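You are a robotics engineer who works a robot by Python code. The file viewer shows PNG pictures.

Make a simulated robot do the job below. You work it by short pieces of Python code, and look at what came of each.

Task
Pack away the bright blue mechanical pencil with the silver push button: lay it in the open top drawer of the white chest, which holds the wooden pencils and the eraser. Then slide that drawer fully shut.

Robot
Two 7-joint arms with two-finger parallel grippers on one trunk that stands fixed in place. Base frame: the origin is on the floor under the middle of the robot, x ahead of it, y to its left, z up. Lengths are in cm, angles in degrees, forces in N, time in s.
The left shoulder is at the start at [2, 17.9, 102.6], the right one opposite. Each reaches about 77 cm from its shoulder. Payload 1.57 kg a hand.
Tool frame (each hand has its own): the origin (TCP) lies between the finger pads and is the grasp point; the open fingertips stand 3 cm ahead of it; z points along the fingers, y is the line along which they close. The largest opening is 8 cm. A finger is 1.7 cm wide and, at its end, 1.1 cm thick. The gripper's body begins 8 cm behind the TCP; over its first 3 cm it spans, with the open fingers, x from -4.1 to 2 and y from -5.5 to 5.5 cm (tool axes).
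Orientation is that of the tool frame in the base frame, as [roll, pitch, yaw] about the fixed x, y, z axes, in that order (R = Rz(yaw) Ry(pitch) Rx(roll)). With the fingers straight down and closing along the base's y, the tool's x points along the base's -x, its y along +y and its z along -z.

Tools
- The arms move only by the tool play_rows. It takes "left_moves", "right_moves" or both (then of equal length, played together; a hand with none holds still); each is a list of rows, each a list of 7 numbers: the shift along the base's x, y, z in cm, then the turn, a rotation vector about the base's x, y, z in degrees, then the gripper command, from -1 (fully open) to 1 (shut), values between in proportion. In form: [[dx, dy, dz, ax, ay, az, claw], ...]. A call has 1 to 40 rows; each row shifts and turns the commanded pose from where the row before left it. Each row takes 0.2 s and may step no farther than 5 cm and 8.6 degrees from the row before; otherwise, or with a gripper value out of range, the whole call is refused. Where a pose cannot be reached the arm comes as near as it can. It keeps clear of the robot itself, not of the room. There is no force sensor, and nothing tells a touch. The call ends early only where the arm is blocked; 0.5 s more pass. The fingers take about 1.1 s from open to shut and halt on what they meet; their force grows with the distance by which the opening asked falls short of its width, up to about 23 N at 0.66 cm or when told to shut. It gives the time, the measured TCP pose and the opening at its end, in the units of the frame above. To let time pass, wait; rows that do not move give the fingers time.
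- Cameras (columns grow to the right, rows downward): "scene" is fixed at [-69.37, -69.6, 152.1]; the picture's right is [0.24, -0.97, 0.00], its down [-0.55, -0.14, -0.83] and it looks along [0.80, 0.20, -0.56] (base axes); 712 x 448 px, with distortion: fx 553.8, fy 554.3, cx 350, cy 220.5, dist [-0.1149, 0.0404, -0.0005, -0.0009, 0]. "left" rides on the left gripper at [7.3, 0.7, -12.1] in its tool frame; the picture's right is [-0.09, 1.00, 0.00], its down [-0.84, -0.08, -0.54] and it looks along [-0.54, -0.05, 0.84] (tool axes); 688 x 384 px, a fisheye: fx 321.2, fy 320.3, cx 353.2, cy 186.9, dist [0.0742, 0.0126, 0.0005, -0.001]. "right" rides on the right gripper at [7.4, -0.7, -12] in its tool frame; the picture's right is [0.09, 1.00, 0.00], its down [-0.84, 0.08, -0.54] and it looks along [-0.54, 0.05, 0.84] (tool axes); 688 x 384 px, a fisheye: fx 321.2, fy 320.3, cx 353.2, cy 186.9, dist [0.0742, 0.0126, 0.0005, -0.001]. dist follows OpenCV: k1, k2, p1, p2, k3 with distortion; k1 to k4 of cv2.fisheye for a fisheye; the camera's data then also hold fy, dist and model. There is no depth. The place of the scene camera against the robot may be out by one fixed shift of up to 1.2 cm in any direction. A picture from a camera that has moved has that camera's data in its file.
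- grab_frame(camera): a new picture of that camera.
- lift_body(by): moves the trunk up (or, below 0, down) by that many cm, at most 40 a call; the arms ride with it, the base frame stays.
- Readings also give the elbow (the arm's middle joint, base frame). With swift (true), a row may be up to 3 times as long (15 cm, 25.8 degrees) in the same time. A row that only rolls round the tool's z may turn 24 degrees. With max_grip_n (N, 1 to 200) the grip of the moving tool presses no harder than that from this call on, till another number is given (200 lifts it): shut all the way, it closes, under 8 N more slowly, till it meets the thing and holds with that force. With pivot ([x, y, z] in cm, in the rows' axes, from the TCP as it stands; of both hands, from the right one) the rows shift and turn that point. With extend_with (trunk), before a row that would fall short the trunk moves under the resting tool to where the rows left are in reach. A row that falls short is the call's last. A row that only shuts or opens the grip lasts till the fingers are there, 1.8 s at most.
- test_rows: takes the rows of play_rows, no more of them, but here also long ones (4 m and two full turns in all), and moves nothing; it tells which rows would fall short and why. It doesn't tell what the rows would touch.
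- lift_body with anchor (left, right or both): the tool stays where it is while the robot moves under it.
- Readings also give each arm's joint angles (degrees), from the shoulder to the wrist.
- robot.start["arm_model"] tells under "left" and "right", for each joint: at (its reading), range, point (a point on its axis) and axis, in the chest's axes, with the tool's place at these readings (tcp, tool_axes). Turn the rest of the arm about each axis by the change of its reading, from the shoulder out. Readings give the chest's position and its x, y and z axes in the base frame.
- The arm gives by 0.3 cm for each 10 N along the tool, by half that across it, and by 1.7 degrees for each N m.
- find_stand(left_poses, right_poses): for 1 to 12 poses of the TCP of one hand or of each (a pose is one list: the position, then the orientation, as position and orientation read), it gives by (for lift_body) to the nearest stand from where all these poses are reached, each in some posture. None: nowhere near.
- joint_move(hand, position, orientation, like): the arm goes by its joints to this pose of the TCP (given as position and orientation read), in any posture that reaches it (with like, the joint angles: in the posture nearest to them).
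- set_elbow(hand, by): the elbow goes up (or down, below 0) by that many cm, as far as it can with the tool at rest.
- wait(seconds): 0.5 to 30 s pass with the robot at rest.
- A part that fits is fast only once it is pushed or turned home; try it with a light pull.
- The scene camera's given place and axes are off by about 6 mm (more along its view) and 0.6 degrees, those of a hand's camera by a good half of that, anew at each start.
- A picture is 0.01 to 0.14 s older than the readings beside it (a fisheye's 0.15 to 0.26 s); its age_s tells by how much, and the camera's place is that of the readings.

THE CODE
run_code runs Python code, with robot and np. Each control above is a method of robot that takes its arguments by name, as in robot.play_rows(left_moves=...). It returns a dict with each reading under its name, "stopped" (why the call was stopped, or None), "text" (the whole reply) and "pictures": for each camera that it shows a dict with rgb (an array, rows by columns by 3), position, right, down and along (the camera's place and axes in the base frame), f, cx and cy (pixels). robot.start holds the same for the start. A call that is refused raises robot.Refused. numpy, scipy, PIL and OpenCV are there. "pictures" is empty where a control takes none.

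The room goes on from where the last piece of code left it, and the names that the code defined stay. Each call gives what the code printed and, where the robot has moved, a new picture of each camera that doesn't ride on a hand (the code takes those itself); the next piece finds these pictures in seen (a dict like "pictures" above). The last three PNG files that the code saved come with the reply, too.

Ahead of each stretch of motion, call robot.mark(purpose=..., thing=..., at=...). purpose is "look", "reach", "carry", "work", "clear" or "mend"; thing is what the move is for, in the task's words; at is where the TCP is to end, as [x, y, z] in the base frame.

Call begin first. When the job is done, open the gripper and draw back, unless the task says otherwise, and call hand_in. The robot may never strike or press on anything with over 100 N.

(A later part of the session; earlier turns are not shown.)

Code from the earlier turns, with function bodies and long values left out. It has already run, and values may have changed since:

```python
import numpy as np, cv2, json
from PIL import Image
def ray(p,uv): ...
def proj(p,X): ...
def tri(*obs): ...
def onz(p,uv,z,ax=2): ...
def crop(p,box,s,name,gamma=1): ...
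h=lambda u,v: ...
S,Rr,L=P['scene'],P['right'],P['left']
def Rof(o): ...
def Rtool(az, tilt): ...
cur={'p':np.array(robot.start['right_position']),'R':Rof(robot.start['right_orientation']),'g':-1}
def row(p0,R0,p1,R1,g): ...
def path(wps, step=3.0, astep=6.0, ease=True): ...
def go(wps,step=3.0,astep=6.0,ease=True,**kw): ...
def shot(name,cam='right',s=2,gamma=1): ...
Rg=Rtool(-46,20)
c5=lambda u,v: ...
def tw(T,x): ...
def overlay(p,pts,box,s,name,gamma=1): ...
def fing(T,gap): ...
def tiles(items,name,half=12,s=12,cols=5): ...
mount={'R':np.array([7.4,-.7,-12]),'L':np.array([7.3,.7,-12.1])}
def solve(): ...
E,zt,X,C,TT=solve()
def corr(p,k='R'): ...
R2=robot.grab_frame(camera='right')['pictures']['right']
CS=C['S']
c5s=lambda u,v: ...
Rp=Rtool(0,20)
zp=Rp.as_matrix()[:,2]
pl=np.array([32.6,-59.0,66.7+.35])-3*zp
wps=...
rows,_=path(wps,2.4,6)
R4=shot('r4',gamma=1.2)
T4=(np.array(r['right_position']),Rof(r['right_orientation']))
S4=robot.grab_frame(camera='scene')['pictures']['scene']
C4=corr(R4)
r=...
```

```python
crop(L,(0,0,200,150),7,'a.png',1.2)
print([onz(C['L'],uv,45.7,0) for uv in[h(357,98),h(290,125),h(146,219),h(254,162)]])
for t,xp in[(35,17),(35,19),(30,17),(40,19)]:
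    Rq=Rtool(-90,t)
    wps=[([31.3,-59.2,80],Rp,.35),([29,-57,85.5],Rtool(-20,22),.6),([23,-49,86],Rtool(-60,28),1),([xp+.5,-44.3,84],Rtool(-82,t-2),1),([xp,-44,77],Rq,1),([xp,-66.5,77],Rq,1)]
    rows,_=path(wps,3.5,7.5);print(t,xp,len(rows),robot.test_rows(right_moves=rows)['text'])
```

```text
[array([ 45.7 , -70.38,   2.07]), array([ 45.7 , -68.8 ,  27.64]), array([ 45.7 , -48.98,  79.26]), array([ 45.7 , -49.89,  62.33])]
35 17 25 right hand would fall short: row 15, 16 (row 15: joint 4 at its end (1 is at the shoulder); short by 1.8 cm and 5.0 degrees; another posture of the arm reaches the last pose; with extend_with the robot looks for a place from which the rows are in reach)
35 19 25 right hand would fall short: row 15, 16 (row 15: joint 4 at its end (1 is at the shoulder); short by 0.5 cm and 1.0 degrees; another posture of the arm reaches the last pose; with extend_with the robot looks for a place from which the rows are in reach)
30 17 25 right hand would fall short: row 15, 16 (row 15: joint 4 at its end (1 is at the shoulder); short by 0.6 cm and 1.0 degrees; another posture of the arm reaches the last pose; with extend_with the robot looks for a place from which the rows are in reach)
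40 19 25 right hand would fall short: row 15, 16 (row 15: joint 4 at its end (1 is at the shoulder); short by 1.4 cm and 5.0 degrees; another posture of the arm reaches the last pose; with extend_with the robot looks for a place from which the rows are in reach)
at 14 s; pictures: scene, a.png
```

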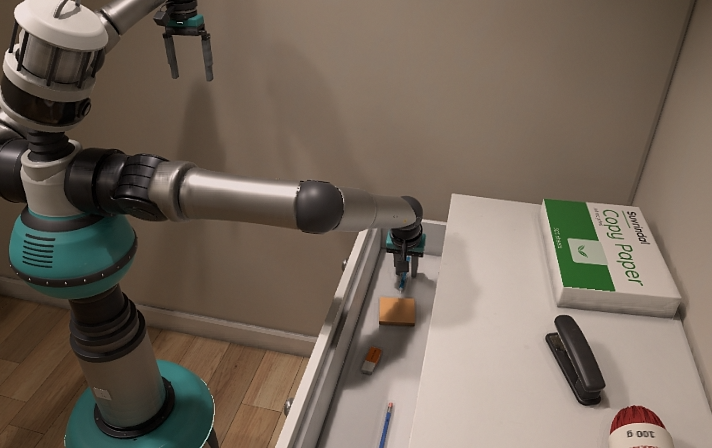

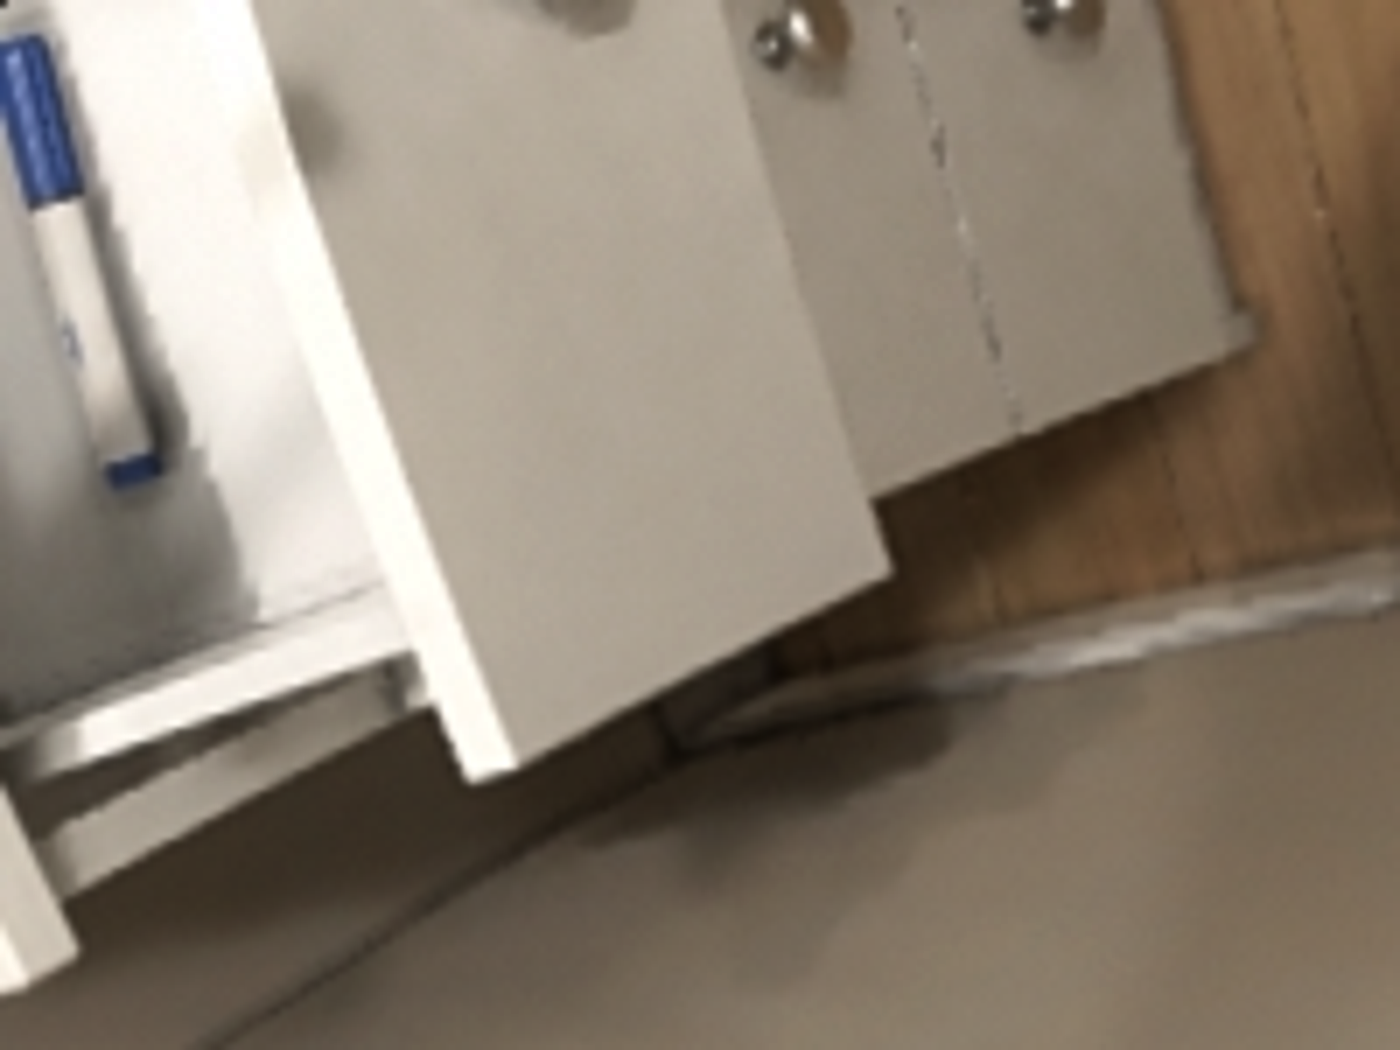

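```python
for t,xp in[(28,20),(28,19),(25,19),(25,17),(22,17)]:
    Rq=Rtool(-90,t)
    wps=[([31.3,-59.2,80],Rp,.35),([29,-57,85.5],Rtool(-20,20),.6),([24,-49.5,86],Rtool(-60,22),1),([xp+1,-45,84],Rtool(-82,t-2),1),([xp,-44.8,77],Rq,1),([xp,-66.8,77],Rtool(-90,35),1)]
    rows,_=path(wps,3.5,7.5);print(t,xp,len(rows),robot.test_rows(right_moves=rows)['text'])
```

```text
28 20 25 every row is in reach
28 19 25 every row is in reach
25 19 25 every row is in reach
25 17 25 every row is in reach
22 17 25 every row is in reach
at 14 s; pictures: scene
```

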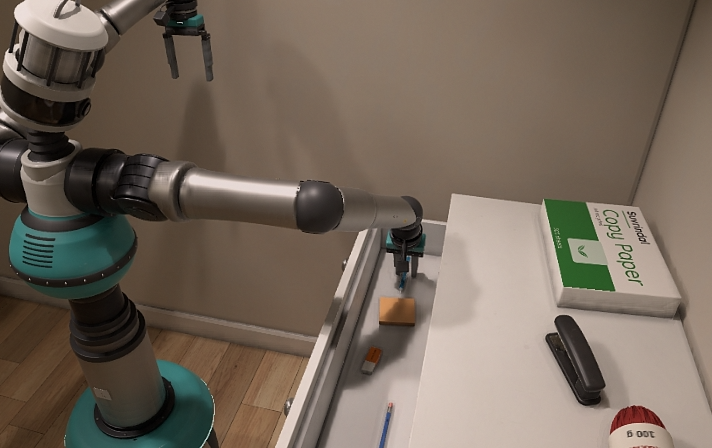

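```python
Rq=Rtool(-90,27)
wps=[([31.3,-59.2,80],Rp,.35),([29,-57,85.5],Rtool(-20,20),.6),([24,-49.5,86.2],Rtool(-60,22),1),([20.3,-44.8,84],Rtool(-82,24),1),([19,-44.6,77],Rq,1)]
rows,_=path(wps,3.2,7);tt=robot.test_rows(right_moves=rows)['text'];print(tt)
if 'every row' in tt:
    robot.mark(purpose='reach',thing='open top drawer of the white chest',at=[19,-44.6,77])
    r=go(wps,step=3.2,astep=7,max_grip_n=200)
    R6=shot('r6',gamma=1.1);T6=(np.array(r['right_position']),Rof(r['right_orientation']))
    S6=robot.grab_frame(camera='scene')['pictures']['scene'];crop(S6,(260,130,500,448),4,'b.png')
```

```text
every row is in reach
20 rows; stopped None pos [18.97, -44.54, 76.98] aim [ 19.  -44.6  77. ] ori [179.9, 27.2, 90.2] gap 0.0 joints [14.5, 115.7, -49.8, 139.1, 58.9, -68.6, 139.4] elbow [0.9, -45.18, 113.35] chest [-0.04, -0.05, 102.49]
at 18 s; pictures: scene, r6.png, b.png
```

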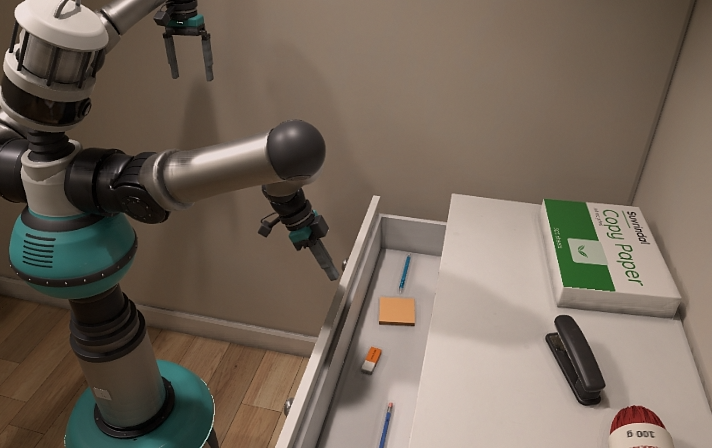

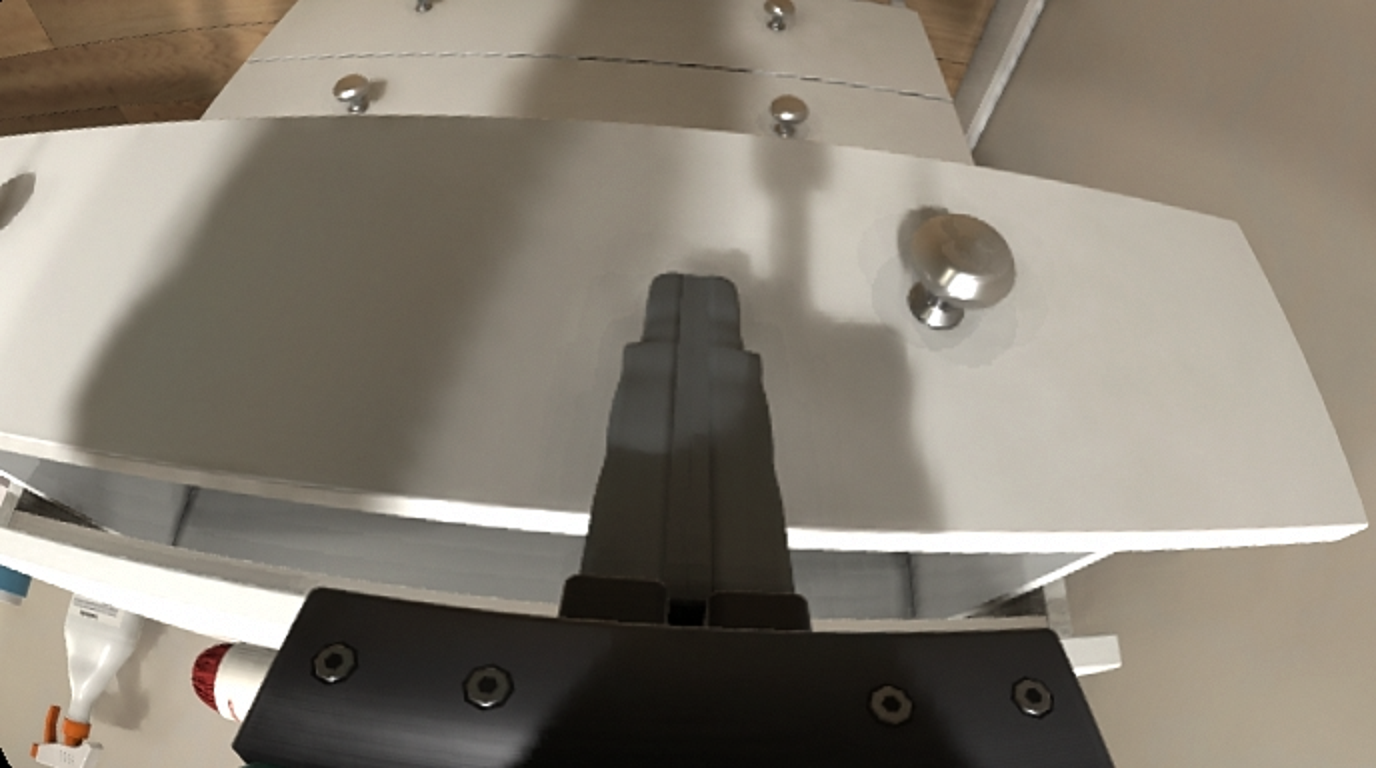

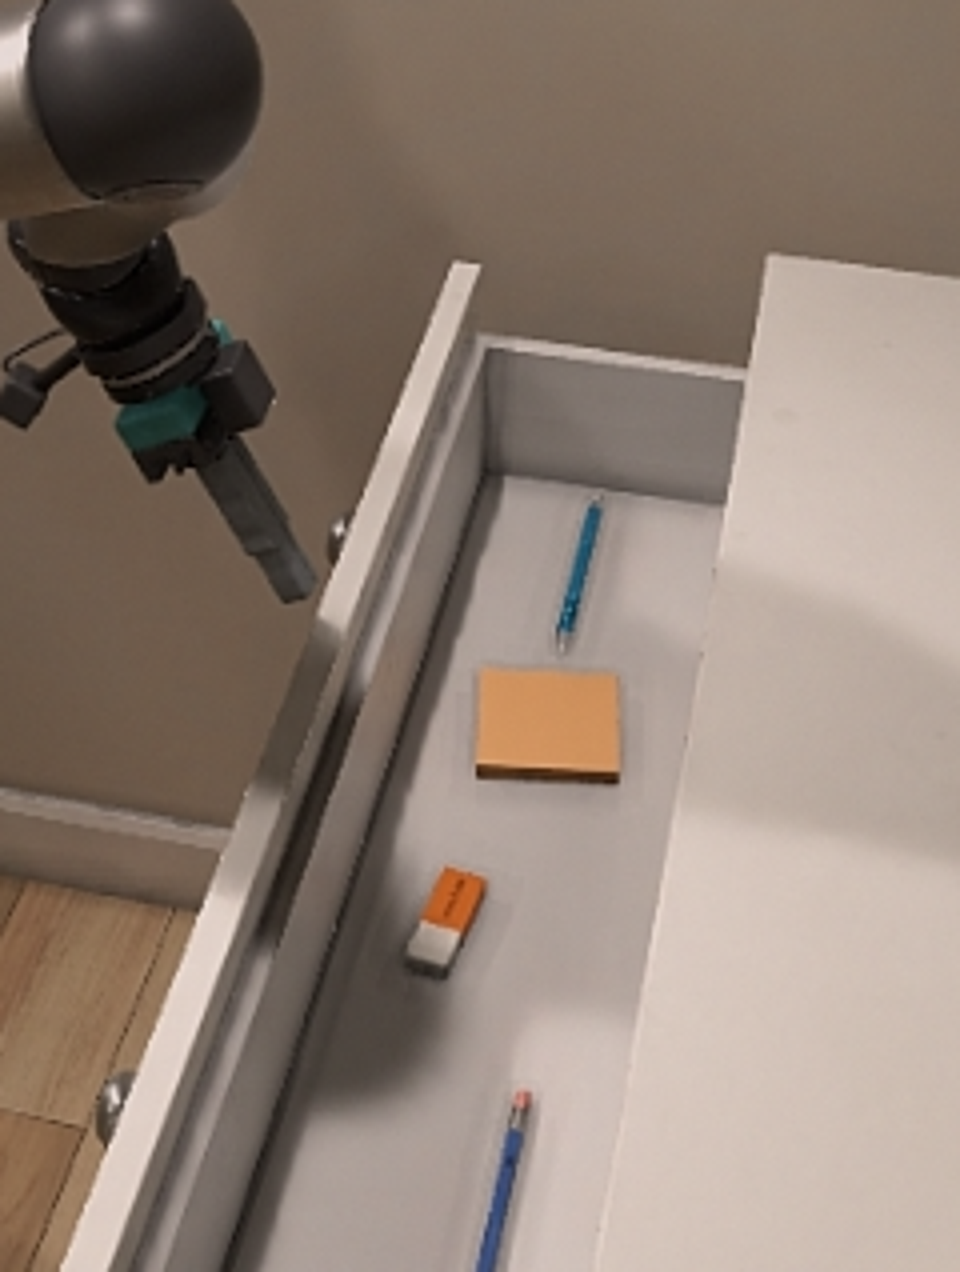

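```python
C6=corr(R6);c7=lambda u,v:((u+.5)/7-.5,(v+.5)/7-.5)
print('knob2 base',tri((C6,h(783,130)),(C['L'],c7(772,45))))
print('knob3 base',tri((C6,h(777,24)),(C['L'],c7(1037,14))))
print('seam',tri((C6,h(952,101)),(C['L'],c7(1018,435))))
print('knob1 base',tri((C6,h(935,305)),(C['R0'],c5(1170,357))))
print('front top corner',tri((C6,h(1368,524)),(C['L'],(73.3,109.0)),(CS,(373.7,195))))
print('front bottom corner',tri((C6,h(1238,222)),(C['L'],c7(893,574))))
print('top slab low corner',tri((C6,h(1117,635)),(C['R0'],(122.7,204.8))))
print('on x=45.7', [onz(C6,uv,45.7,0) for uv in[h(952,101),h(920,12),h(1238,222),h(1368,524),h(1063,578),h(1071,634)]])
print('on x=26.9', [onz(C6,uv,26.9,0) for uv in[h(783,130),h(935,305)]])
crop(R6,(470,250,600,350),9,'a.png',1.3)
```

```text
knob2 base (array([ 27.01, -69.77,  35.36]), [0.07, 0.07])
knob3 base (array([ 27.08, -69.3 ,  16.2 ]), [0.03, 0.03])
seam (array([ 45.63, -69.33,  26.79]), [0.06, 0.06])
knob1 base (array([ 27.21, -49.01,  71.13]), [0.11, 0.11])
front top corner (array([ 45.73, -48.75,  79.32]), [0.09, 0.05, 0.07])
front bottom corner (array([ 45.71, -48.72,  63.69]), [0.04, 0.04])
top slab low corner (array([ 46.79, -67.68,  80.22]), [0.11, 0.11])
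on x=45.7 [array([ 45.7 , -69.46,  26.7 ]), array([ 45.7 , -69.11,   7.78]), array([ 45.7 , -48.68,  63.67]), array([ 45.7 , -48.63,  79.35]), array([ 45.7 , -70.86,  75.7 ]), array([ 45.7 , -70.88,  79.54])]
on x=26.9 [array([ 26.9 , -69.34,  36.03]), array([ 26.9 , -48.2 ,  71.74])]
at 18 s; pictures: a.png
```

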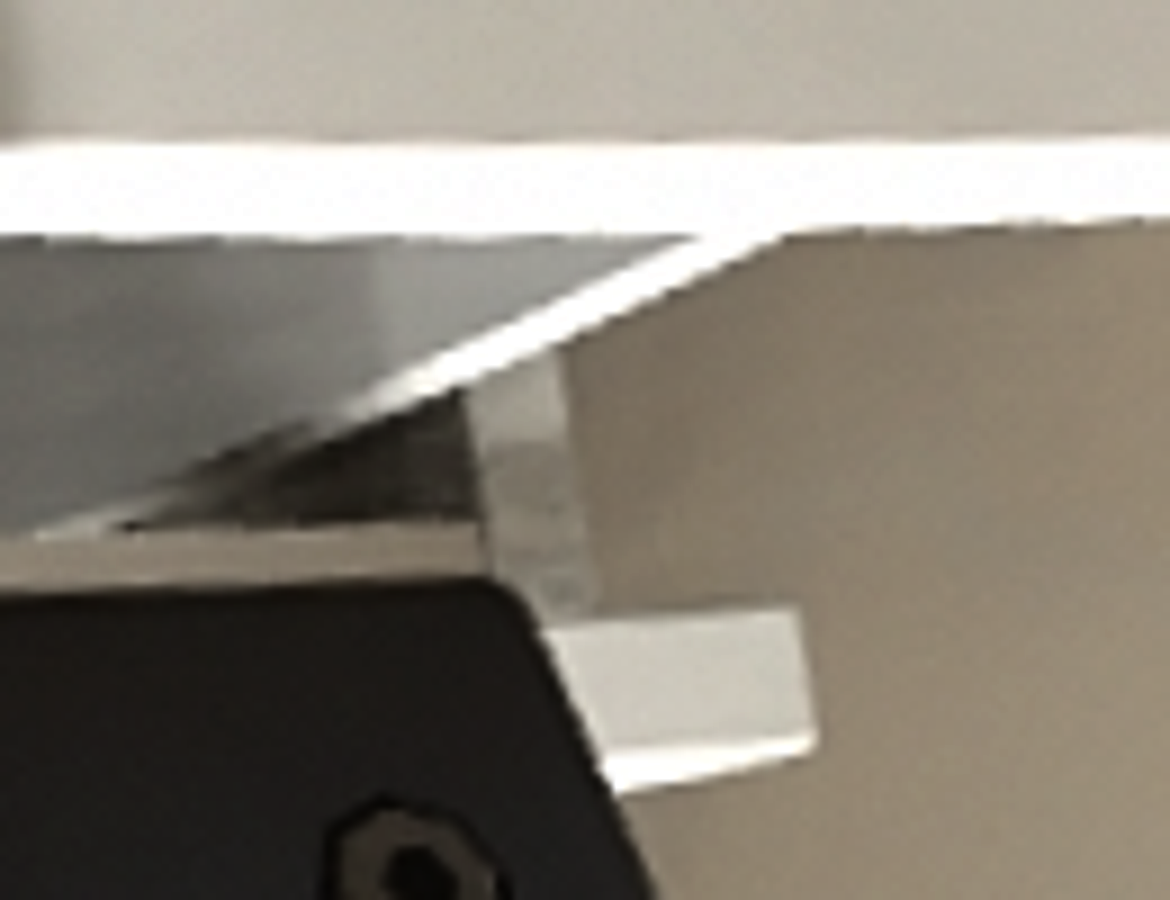

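```python
def edge_off(t):
    return Rtool(-90,t).apply([-.85,0,3])
e0=cur['p']+edge_off(27);print(e0)
total=67.8+e0[1]
st=[.5,.7,.6,.5,.5,.7,.9,1.1];en=[1.1,.9,.7,.5,.3]
mid=total-sum(st)-sum(en);n=int(round(mid/1.25));st=st+[mid/n]*n+en
rows=[];p0,R0=cur['p'],cur['R']
for s in np.cumsum(st):
    t=27+8*np.clip((s-2.5)/(total-5),0,1)
    R1_=Rtool(-90,t);p1=e0+[0,-s,0]-edge_off(t)
    rows.append(row(p0,R0,p1,R1_,1));p0,R0=p1,R1_
tt=robot.test_rows(right_moves=rows)['text'];print(len(rows),tt,p0)
if 'every row' in tt:
    robot.mark(purpose='work',thing='open top drawer of the white chest',at=[19,-66.9,76.7])
    r=robot.play_rows(right_moves=rows);cur['p'],cur['R']=p0,R0
    print(r['text'])
    R7=shot('r7',gamma=1.1);T7=(np.array(r['right_position']),Rof(r['right_orientation']))
    S7=robot.grab_frame(camera='scene')['pictures']['scene'];crop(S7,(330,130,530,448),4,'b.png')
```

```text
[ 19.         -46.71932704  74.71287235]
23 every row is in reach [ 19.         -65.38299145  76.68278851]
t: 23.3
left_position: [46.15, -4.08, 108.23]
left_orientation: [-179.9, 0.1, 180.0]
left_finger_gap: 7.99
left_joint angles: [121.0, -11.9, -88.6, 23.2, 107.8, -115.3, 39.5]
left_elbow: [25.77, 9.04, 116.87]
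right_position: [18.86, -65.57, 76.72]
right_orientation: [180.0, 35.1, 90.3]
right_finger_gap: 0.0
right_joint angles: [11.1, 115.1, -60.0, 100.1, 63.4, -43.9, 111.4]
right_elbow: [1.26, -45.27, 112.8]
right joints allow a turn about the tool's z of: [70.0, -360.0]
trunk travel left (down, up): [-7.9, 49.1]
chest position: [-0.05, -0.05, 102.45]
chest axes: [[1.0, 0.0, 0.0], [0.0, 1.0, 0.0], [0.0, 0.0, 1.0]]
at 24 s; pictures: scene, r7.png, b.png
```

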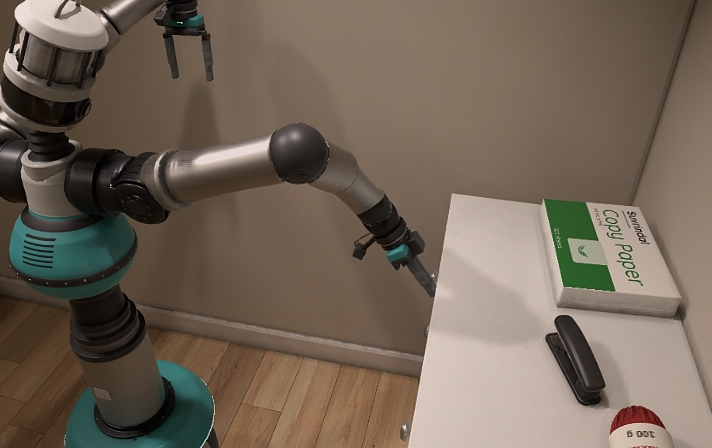

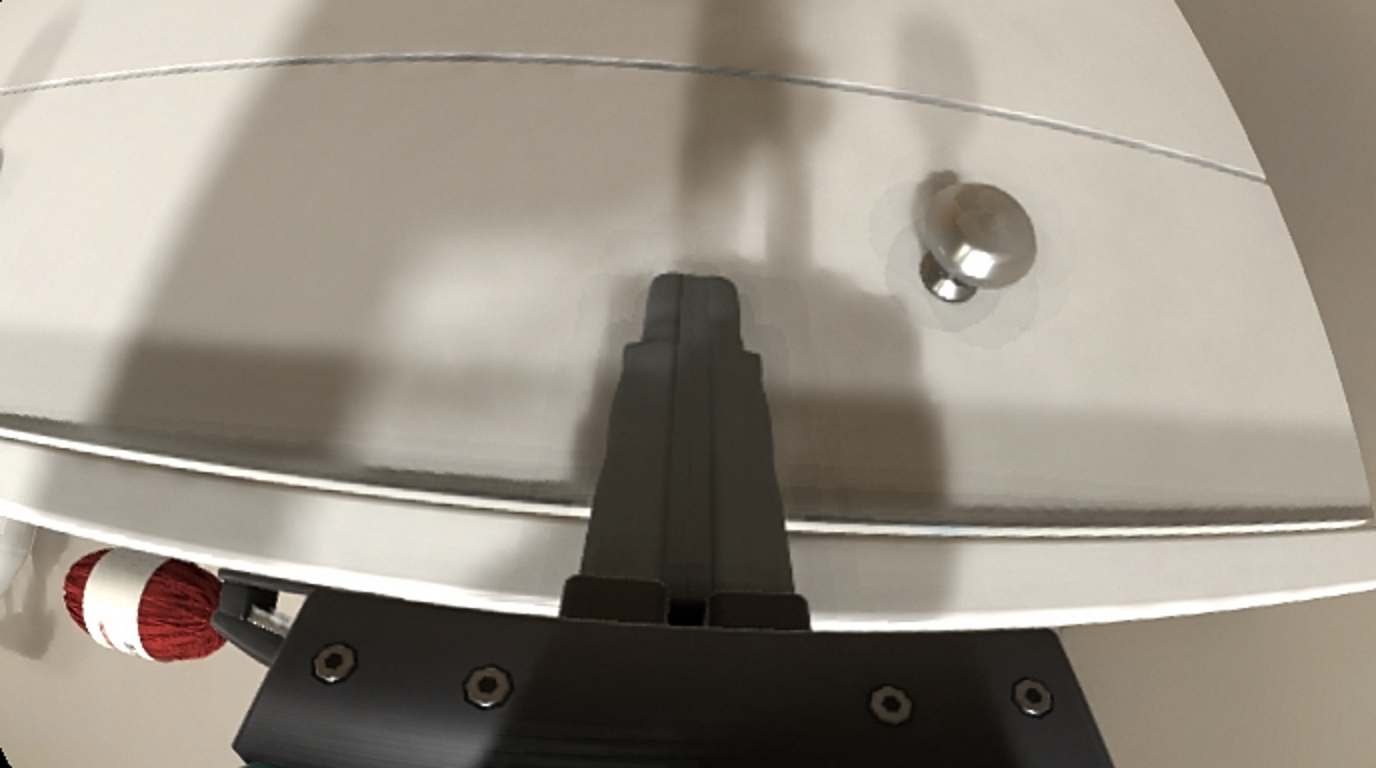

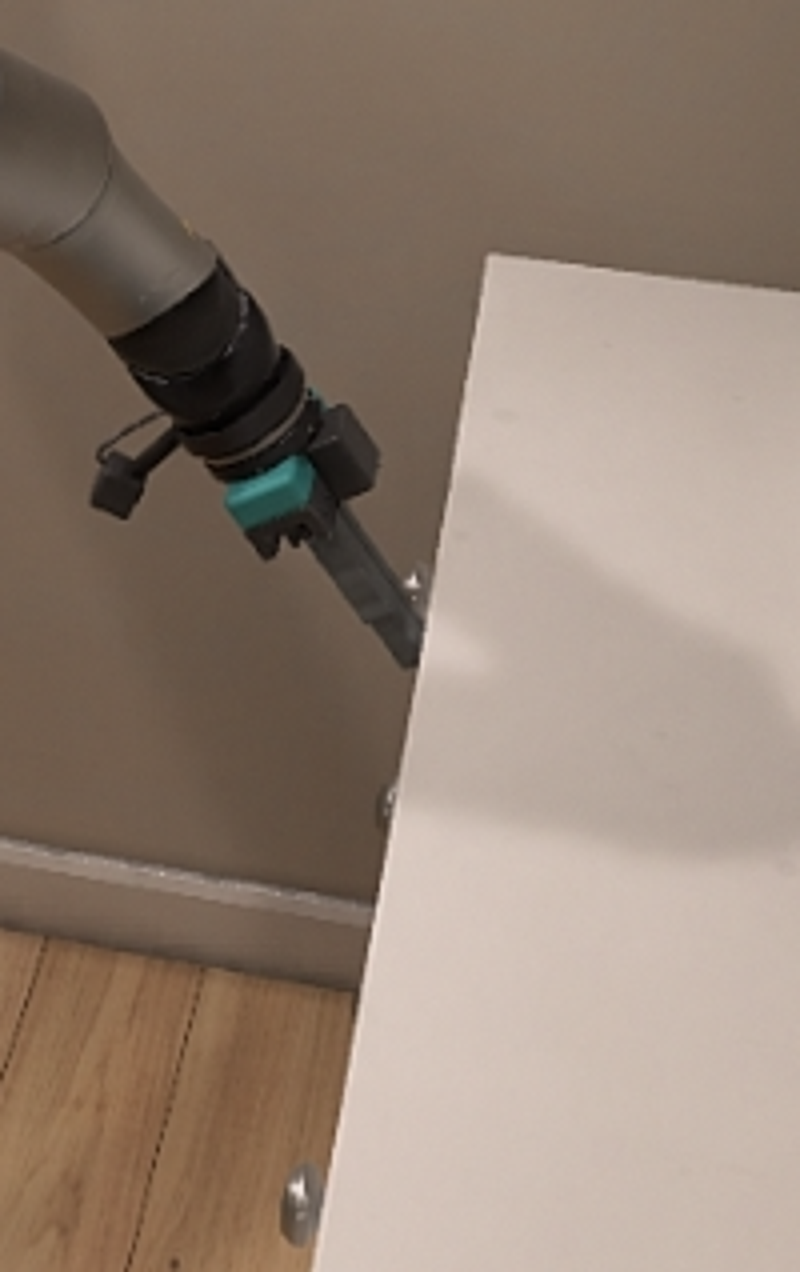

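```python
C7=corr(R7)
print('corners on x',[onz(C7,uv,45.7,0) for uv in[h(1269,183),h(1372,519),h(1176,2)]])
print('bottom edge on z',[onz(C7,uv,63.69) for uv in[h(1269,184),h(1000,115),h(690,70),h(400,60),h(100,82)]])
print('top edge on z',[onz(C7,uv,79.35) for uv in[h(1360,520),h(1000,526),h(800,521),h(500,499),h(200,462)]])
print('slab low edge',[onz(C7,uv,80.3) for uv in[h(1360,527),h(1000,537),h(800,532),h(500,509),h(200,472)]])
print('knob base',onz(C7,h(946,275),71.5))
print('edge',tw(T7,[-.85,0,3]))
crop(R7,(560,30,688,140),9,'a.png',1.3);crop(R7,(560,210,688,320),9,'b.png',1.3)
```

```text
corners on x [array([ 45.7 , -68.86,  63.57]), array([ 45.7 , -68.94,  79.44]), array([ 45.7 , -68.91,  49.89])]
bottom edge on z [array([ 45.58, -68.81,  63.69]), array([ 30.51, -68.74,  63.69]), array([ 18.4 , -68.73,  63.69]), array([  7.36, -68.75,  63.69]), array([ -8.16, -68.85,  63.69])]
top edge on z [array([ 45.77, -69.54,  79.35]), array([ 28.24, -69.3 ,  79.35]), array([ 22.34, -69.42,  79.35]), array([ 14.34, -69.36,  79.35]), array([  4.77, -69.44,  79.35])]
slab low edge [array([ 38.77, -65.22,  80.3 ]), array([ 25.87, -65.23,  80.3 ]), array([ 21.41, -65.21,  80.3 ]), array([ 15.47, -65.02,  80.3 ]), array([  8.3 , -65.22,  80.3 ])]
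knob base [ 27.05 -68.84  71.5 ]
edge [ 18.87267335 -67.99040984  74.75430531]
at 24 s; pictures: a.png, b.png
```

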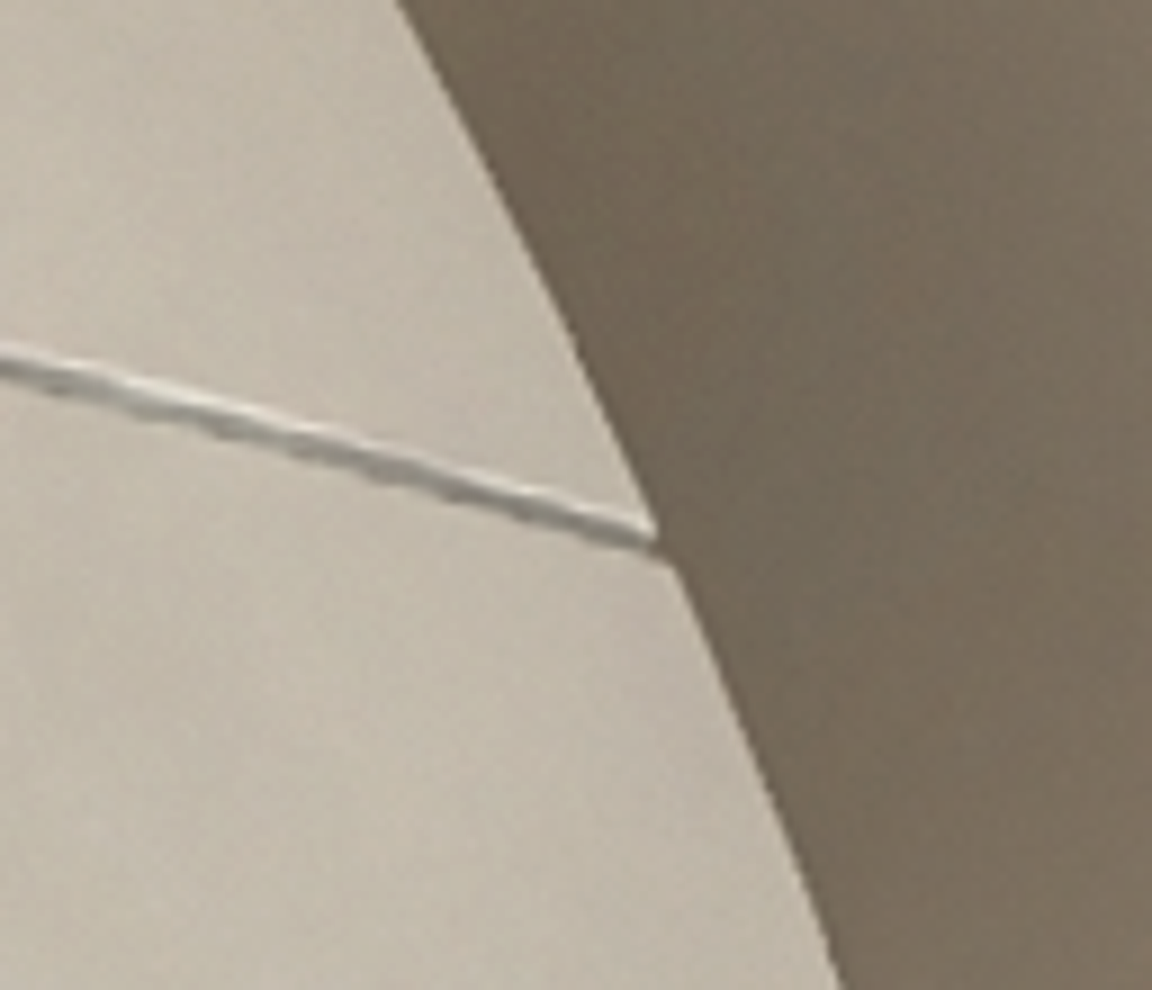

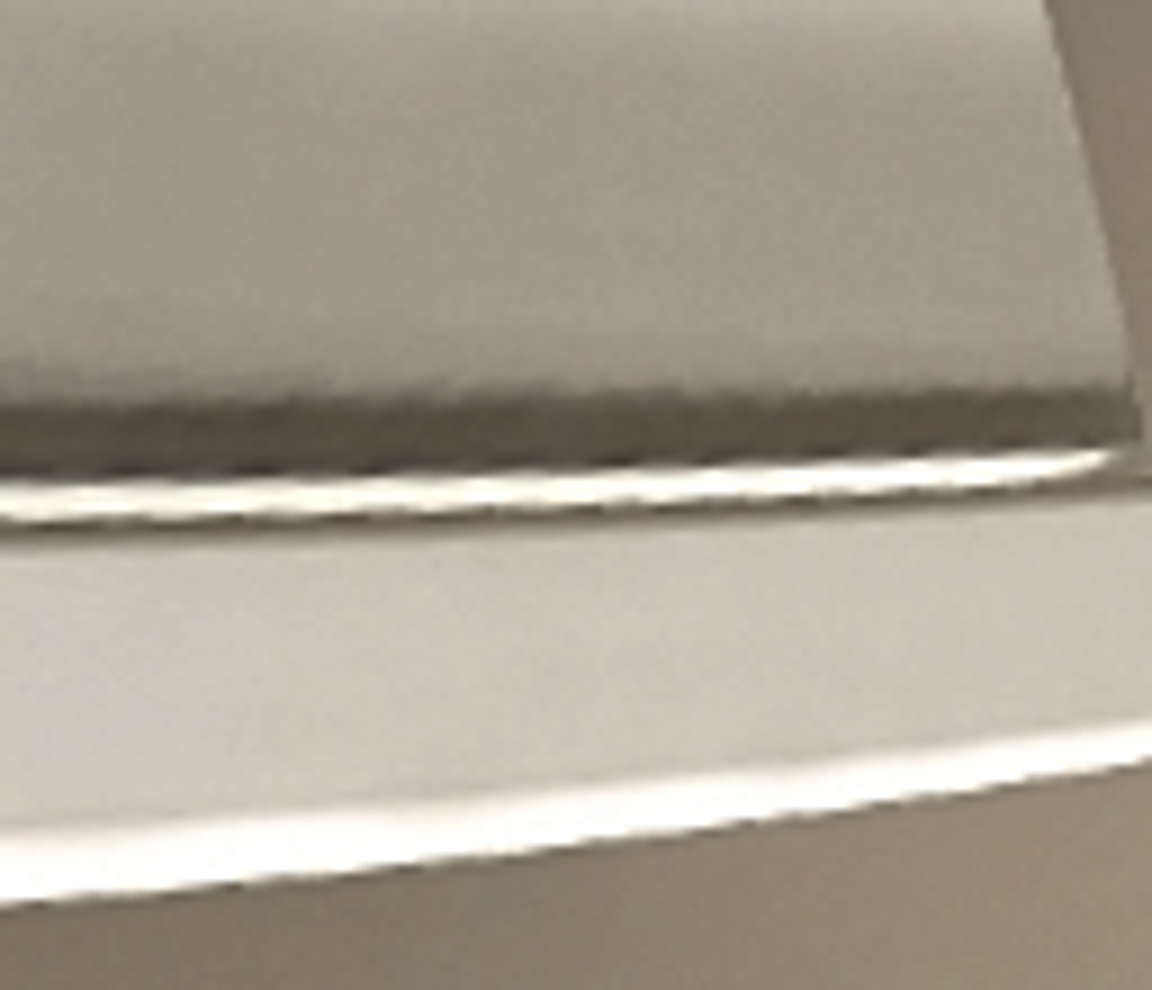

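```python
g=np.mean([robot.grab_frame(camera='right')['pictures']['right']['rgb'].astype(float).mean(2) for _ in range(3)],0)
zz=np.linspace(48,79,400);uv=proj(C7,np.stack([np.full(400,45.7),np.full(400,-68.88),zz],1))
out=[]
for v in range(2,245,1):
    u0=int(round(np.interp(v,uv[:,1],uv[:,0])))
    if u0+4>=688: continue
    seg=g[v,u0-4:u0+5];a,b=seg[:2].mean(),seg[-2:].mean()
    u=u0-4.5+np.sum((seg-b)/(a-b))
    out.append(onz(C7,(u,v),45.7,0))
out=np.array(out)
for lo,hi in[(50,54),(54,58),(58,61),(61,63),(64.2,66),(66,69),(69,73),(73,78)]:
    m=(out[:,2]>lo)&(out[:,2]<hi);print(lo,hi,m.sum(),out[m,1].mean().round(3),out[m,1].std().round(3))
```

```text
50 54 22 -68.886 0.016
54 58 25 -68.861 0.018
58 61 22 -68.834 0.016
61 63 16 -68.822 0.02
64.2 66 16 -68.829 0.011
66 69 28 -68.802 0.008
69 73 42 -68.784 0.011
73 78 58 -68.753 0.02
at 24 s; pictures: none, as the robot has not moved
```

```python
robot.mark(purpose='clear',thing='top drawer of the white chest',at=[20,-53,87])
r=go([([19,-62,78.5],cur['R'],1),([20,-53,87],Rtool(-90,30),-1)],step=2.4)
R8=shot('r8',gamma=1.1)
S8=robot.grab_frame(camera='scene')['pictures']['scene']
Image.fromarray(np.hstack([S['rgb'][150:,380:],S8['rgb'][150:,380:]])).resize((1328,596),Image.BICUBIC).save('b.png')
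```

```text
9 rows; stopped None pos [20.05, -53.07, 86.84] aim [ 20. -53.  87.] ori [-179.9, 30.1, 90.3] gap 7.99 joints [17.3, 133.7, -46.7, 125.9, 81.1, -57.5, 112.7] elbow [-1.61, -40.16, 121.03] chest [-0.06, -0.05, 102.55]
at 26 s; pictures: scene, r8.png, b.png
```

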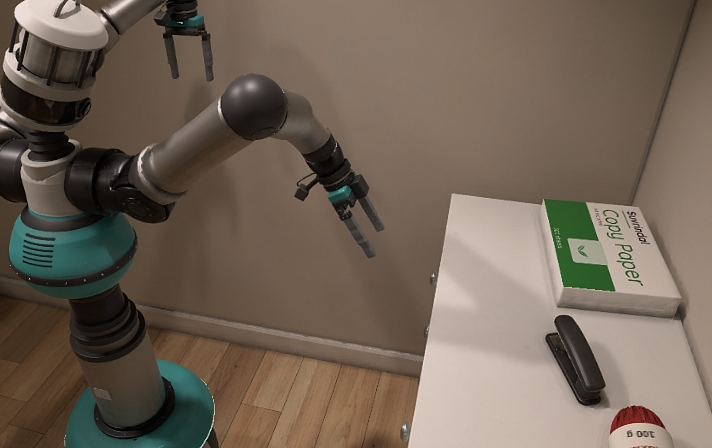

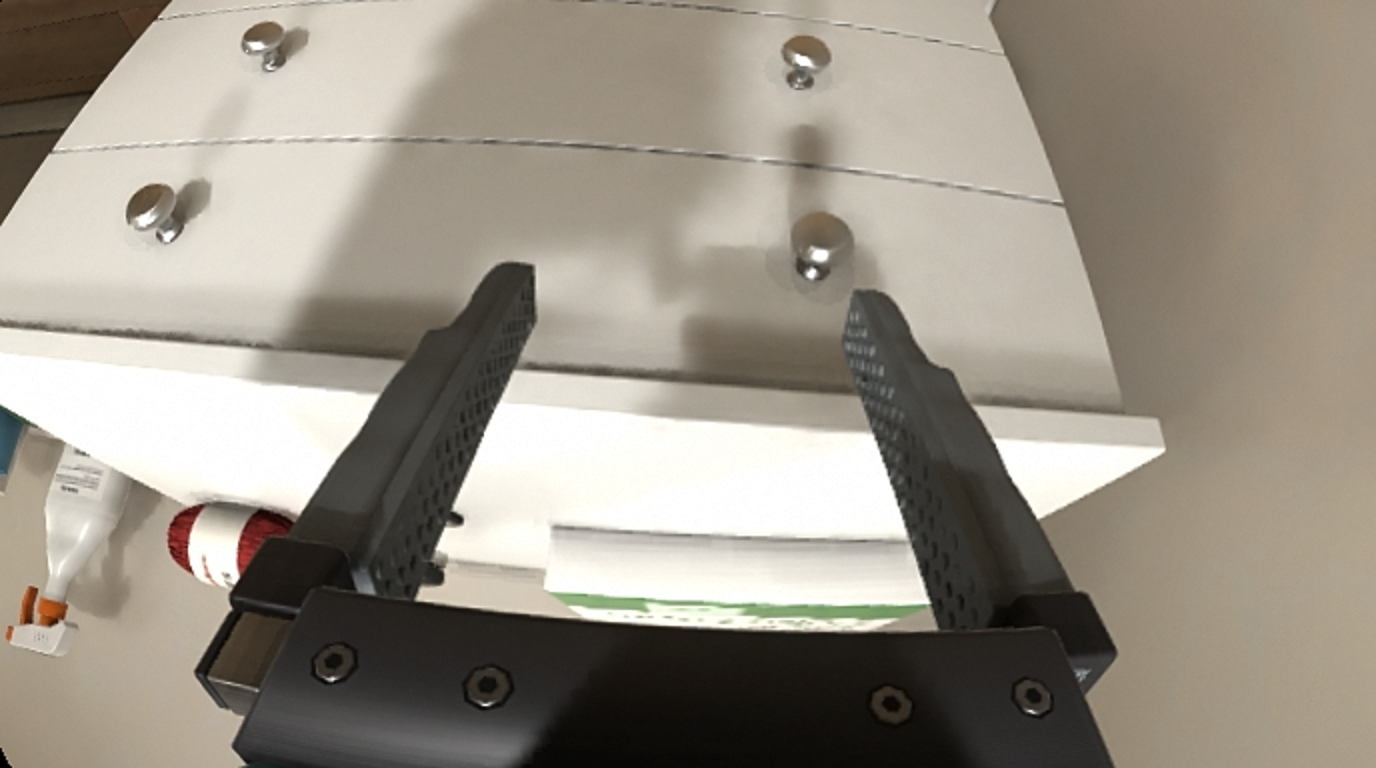

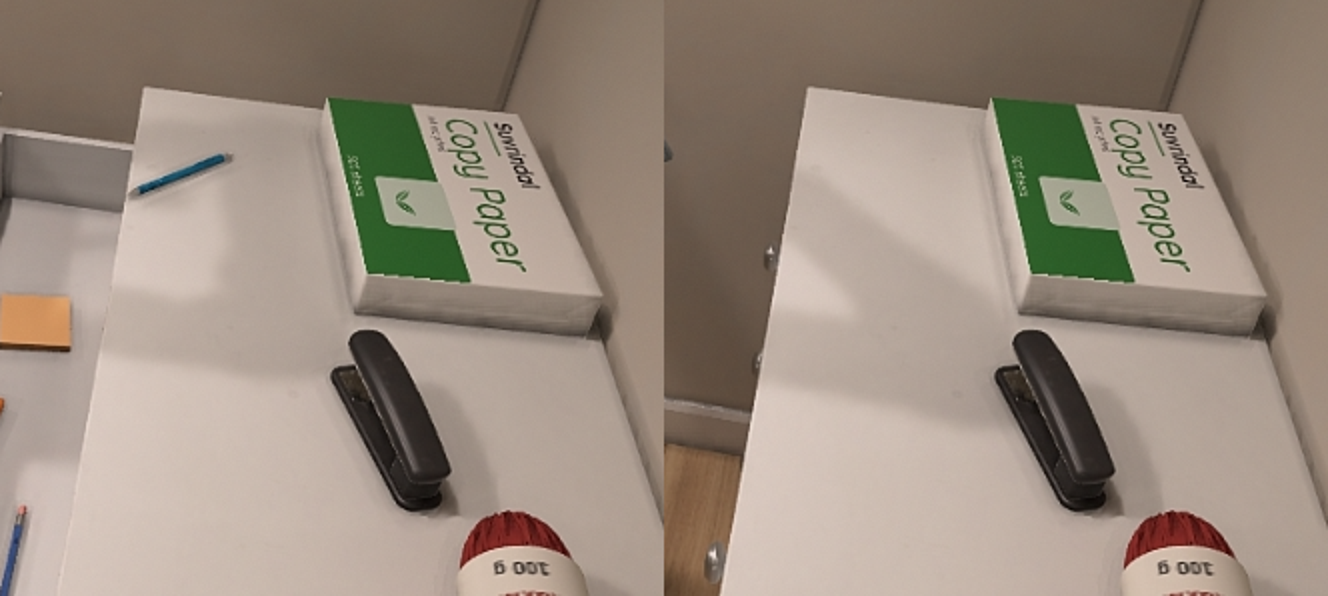

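Request:
hand_in()

```text
Handed in.
```

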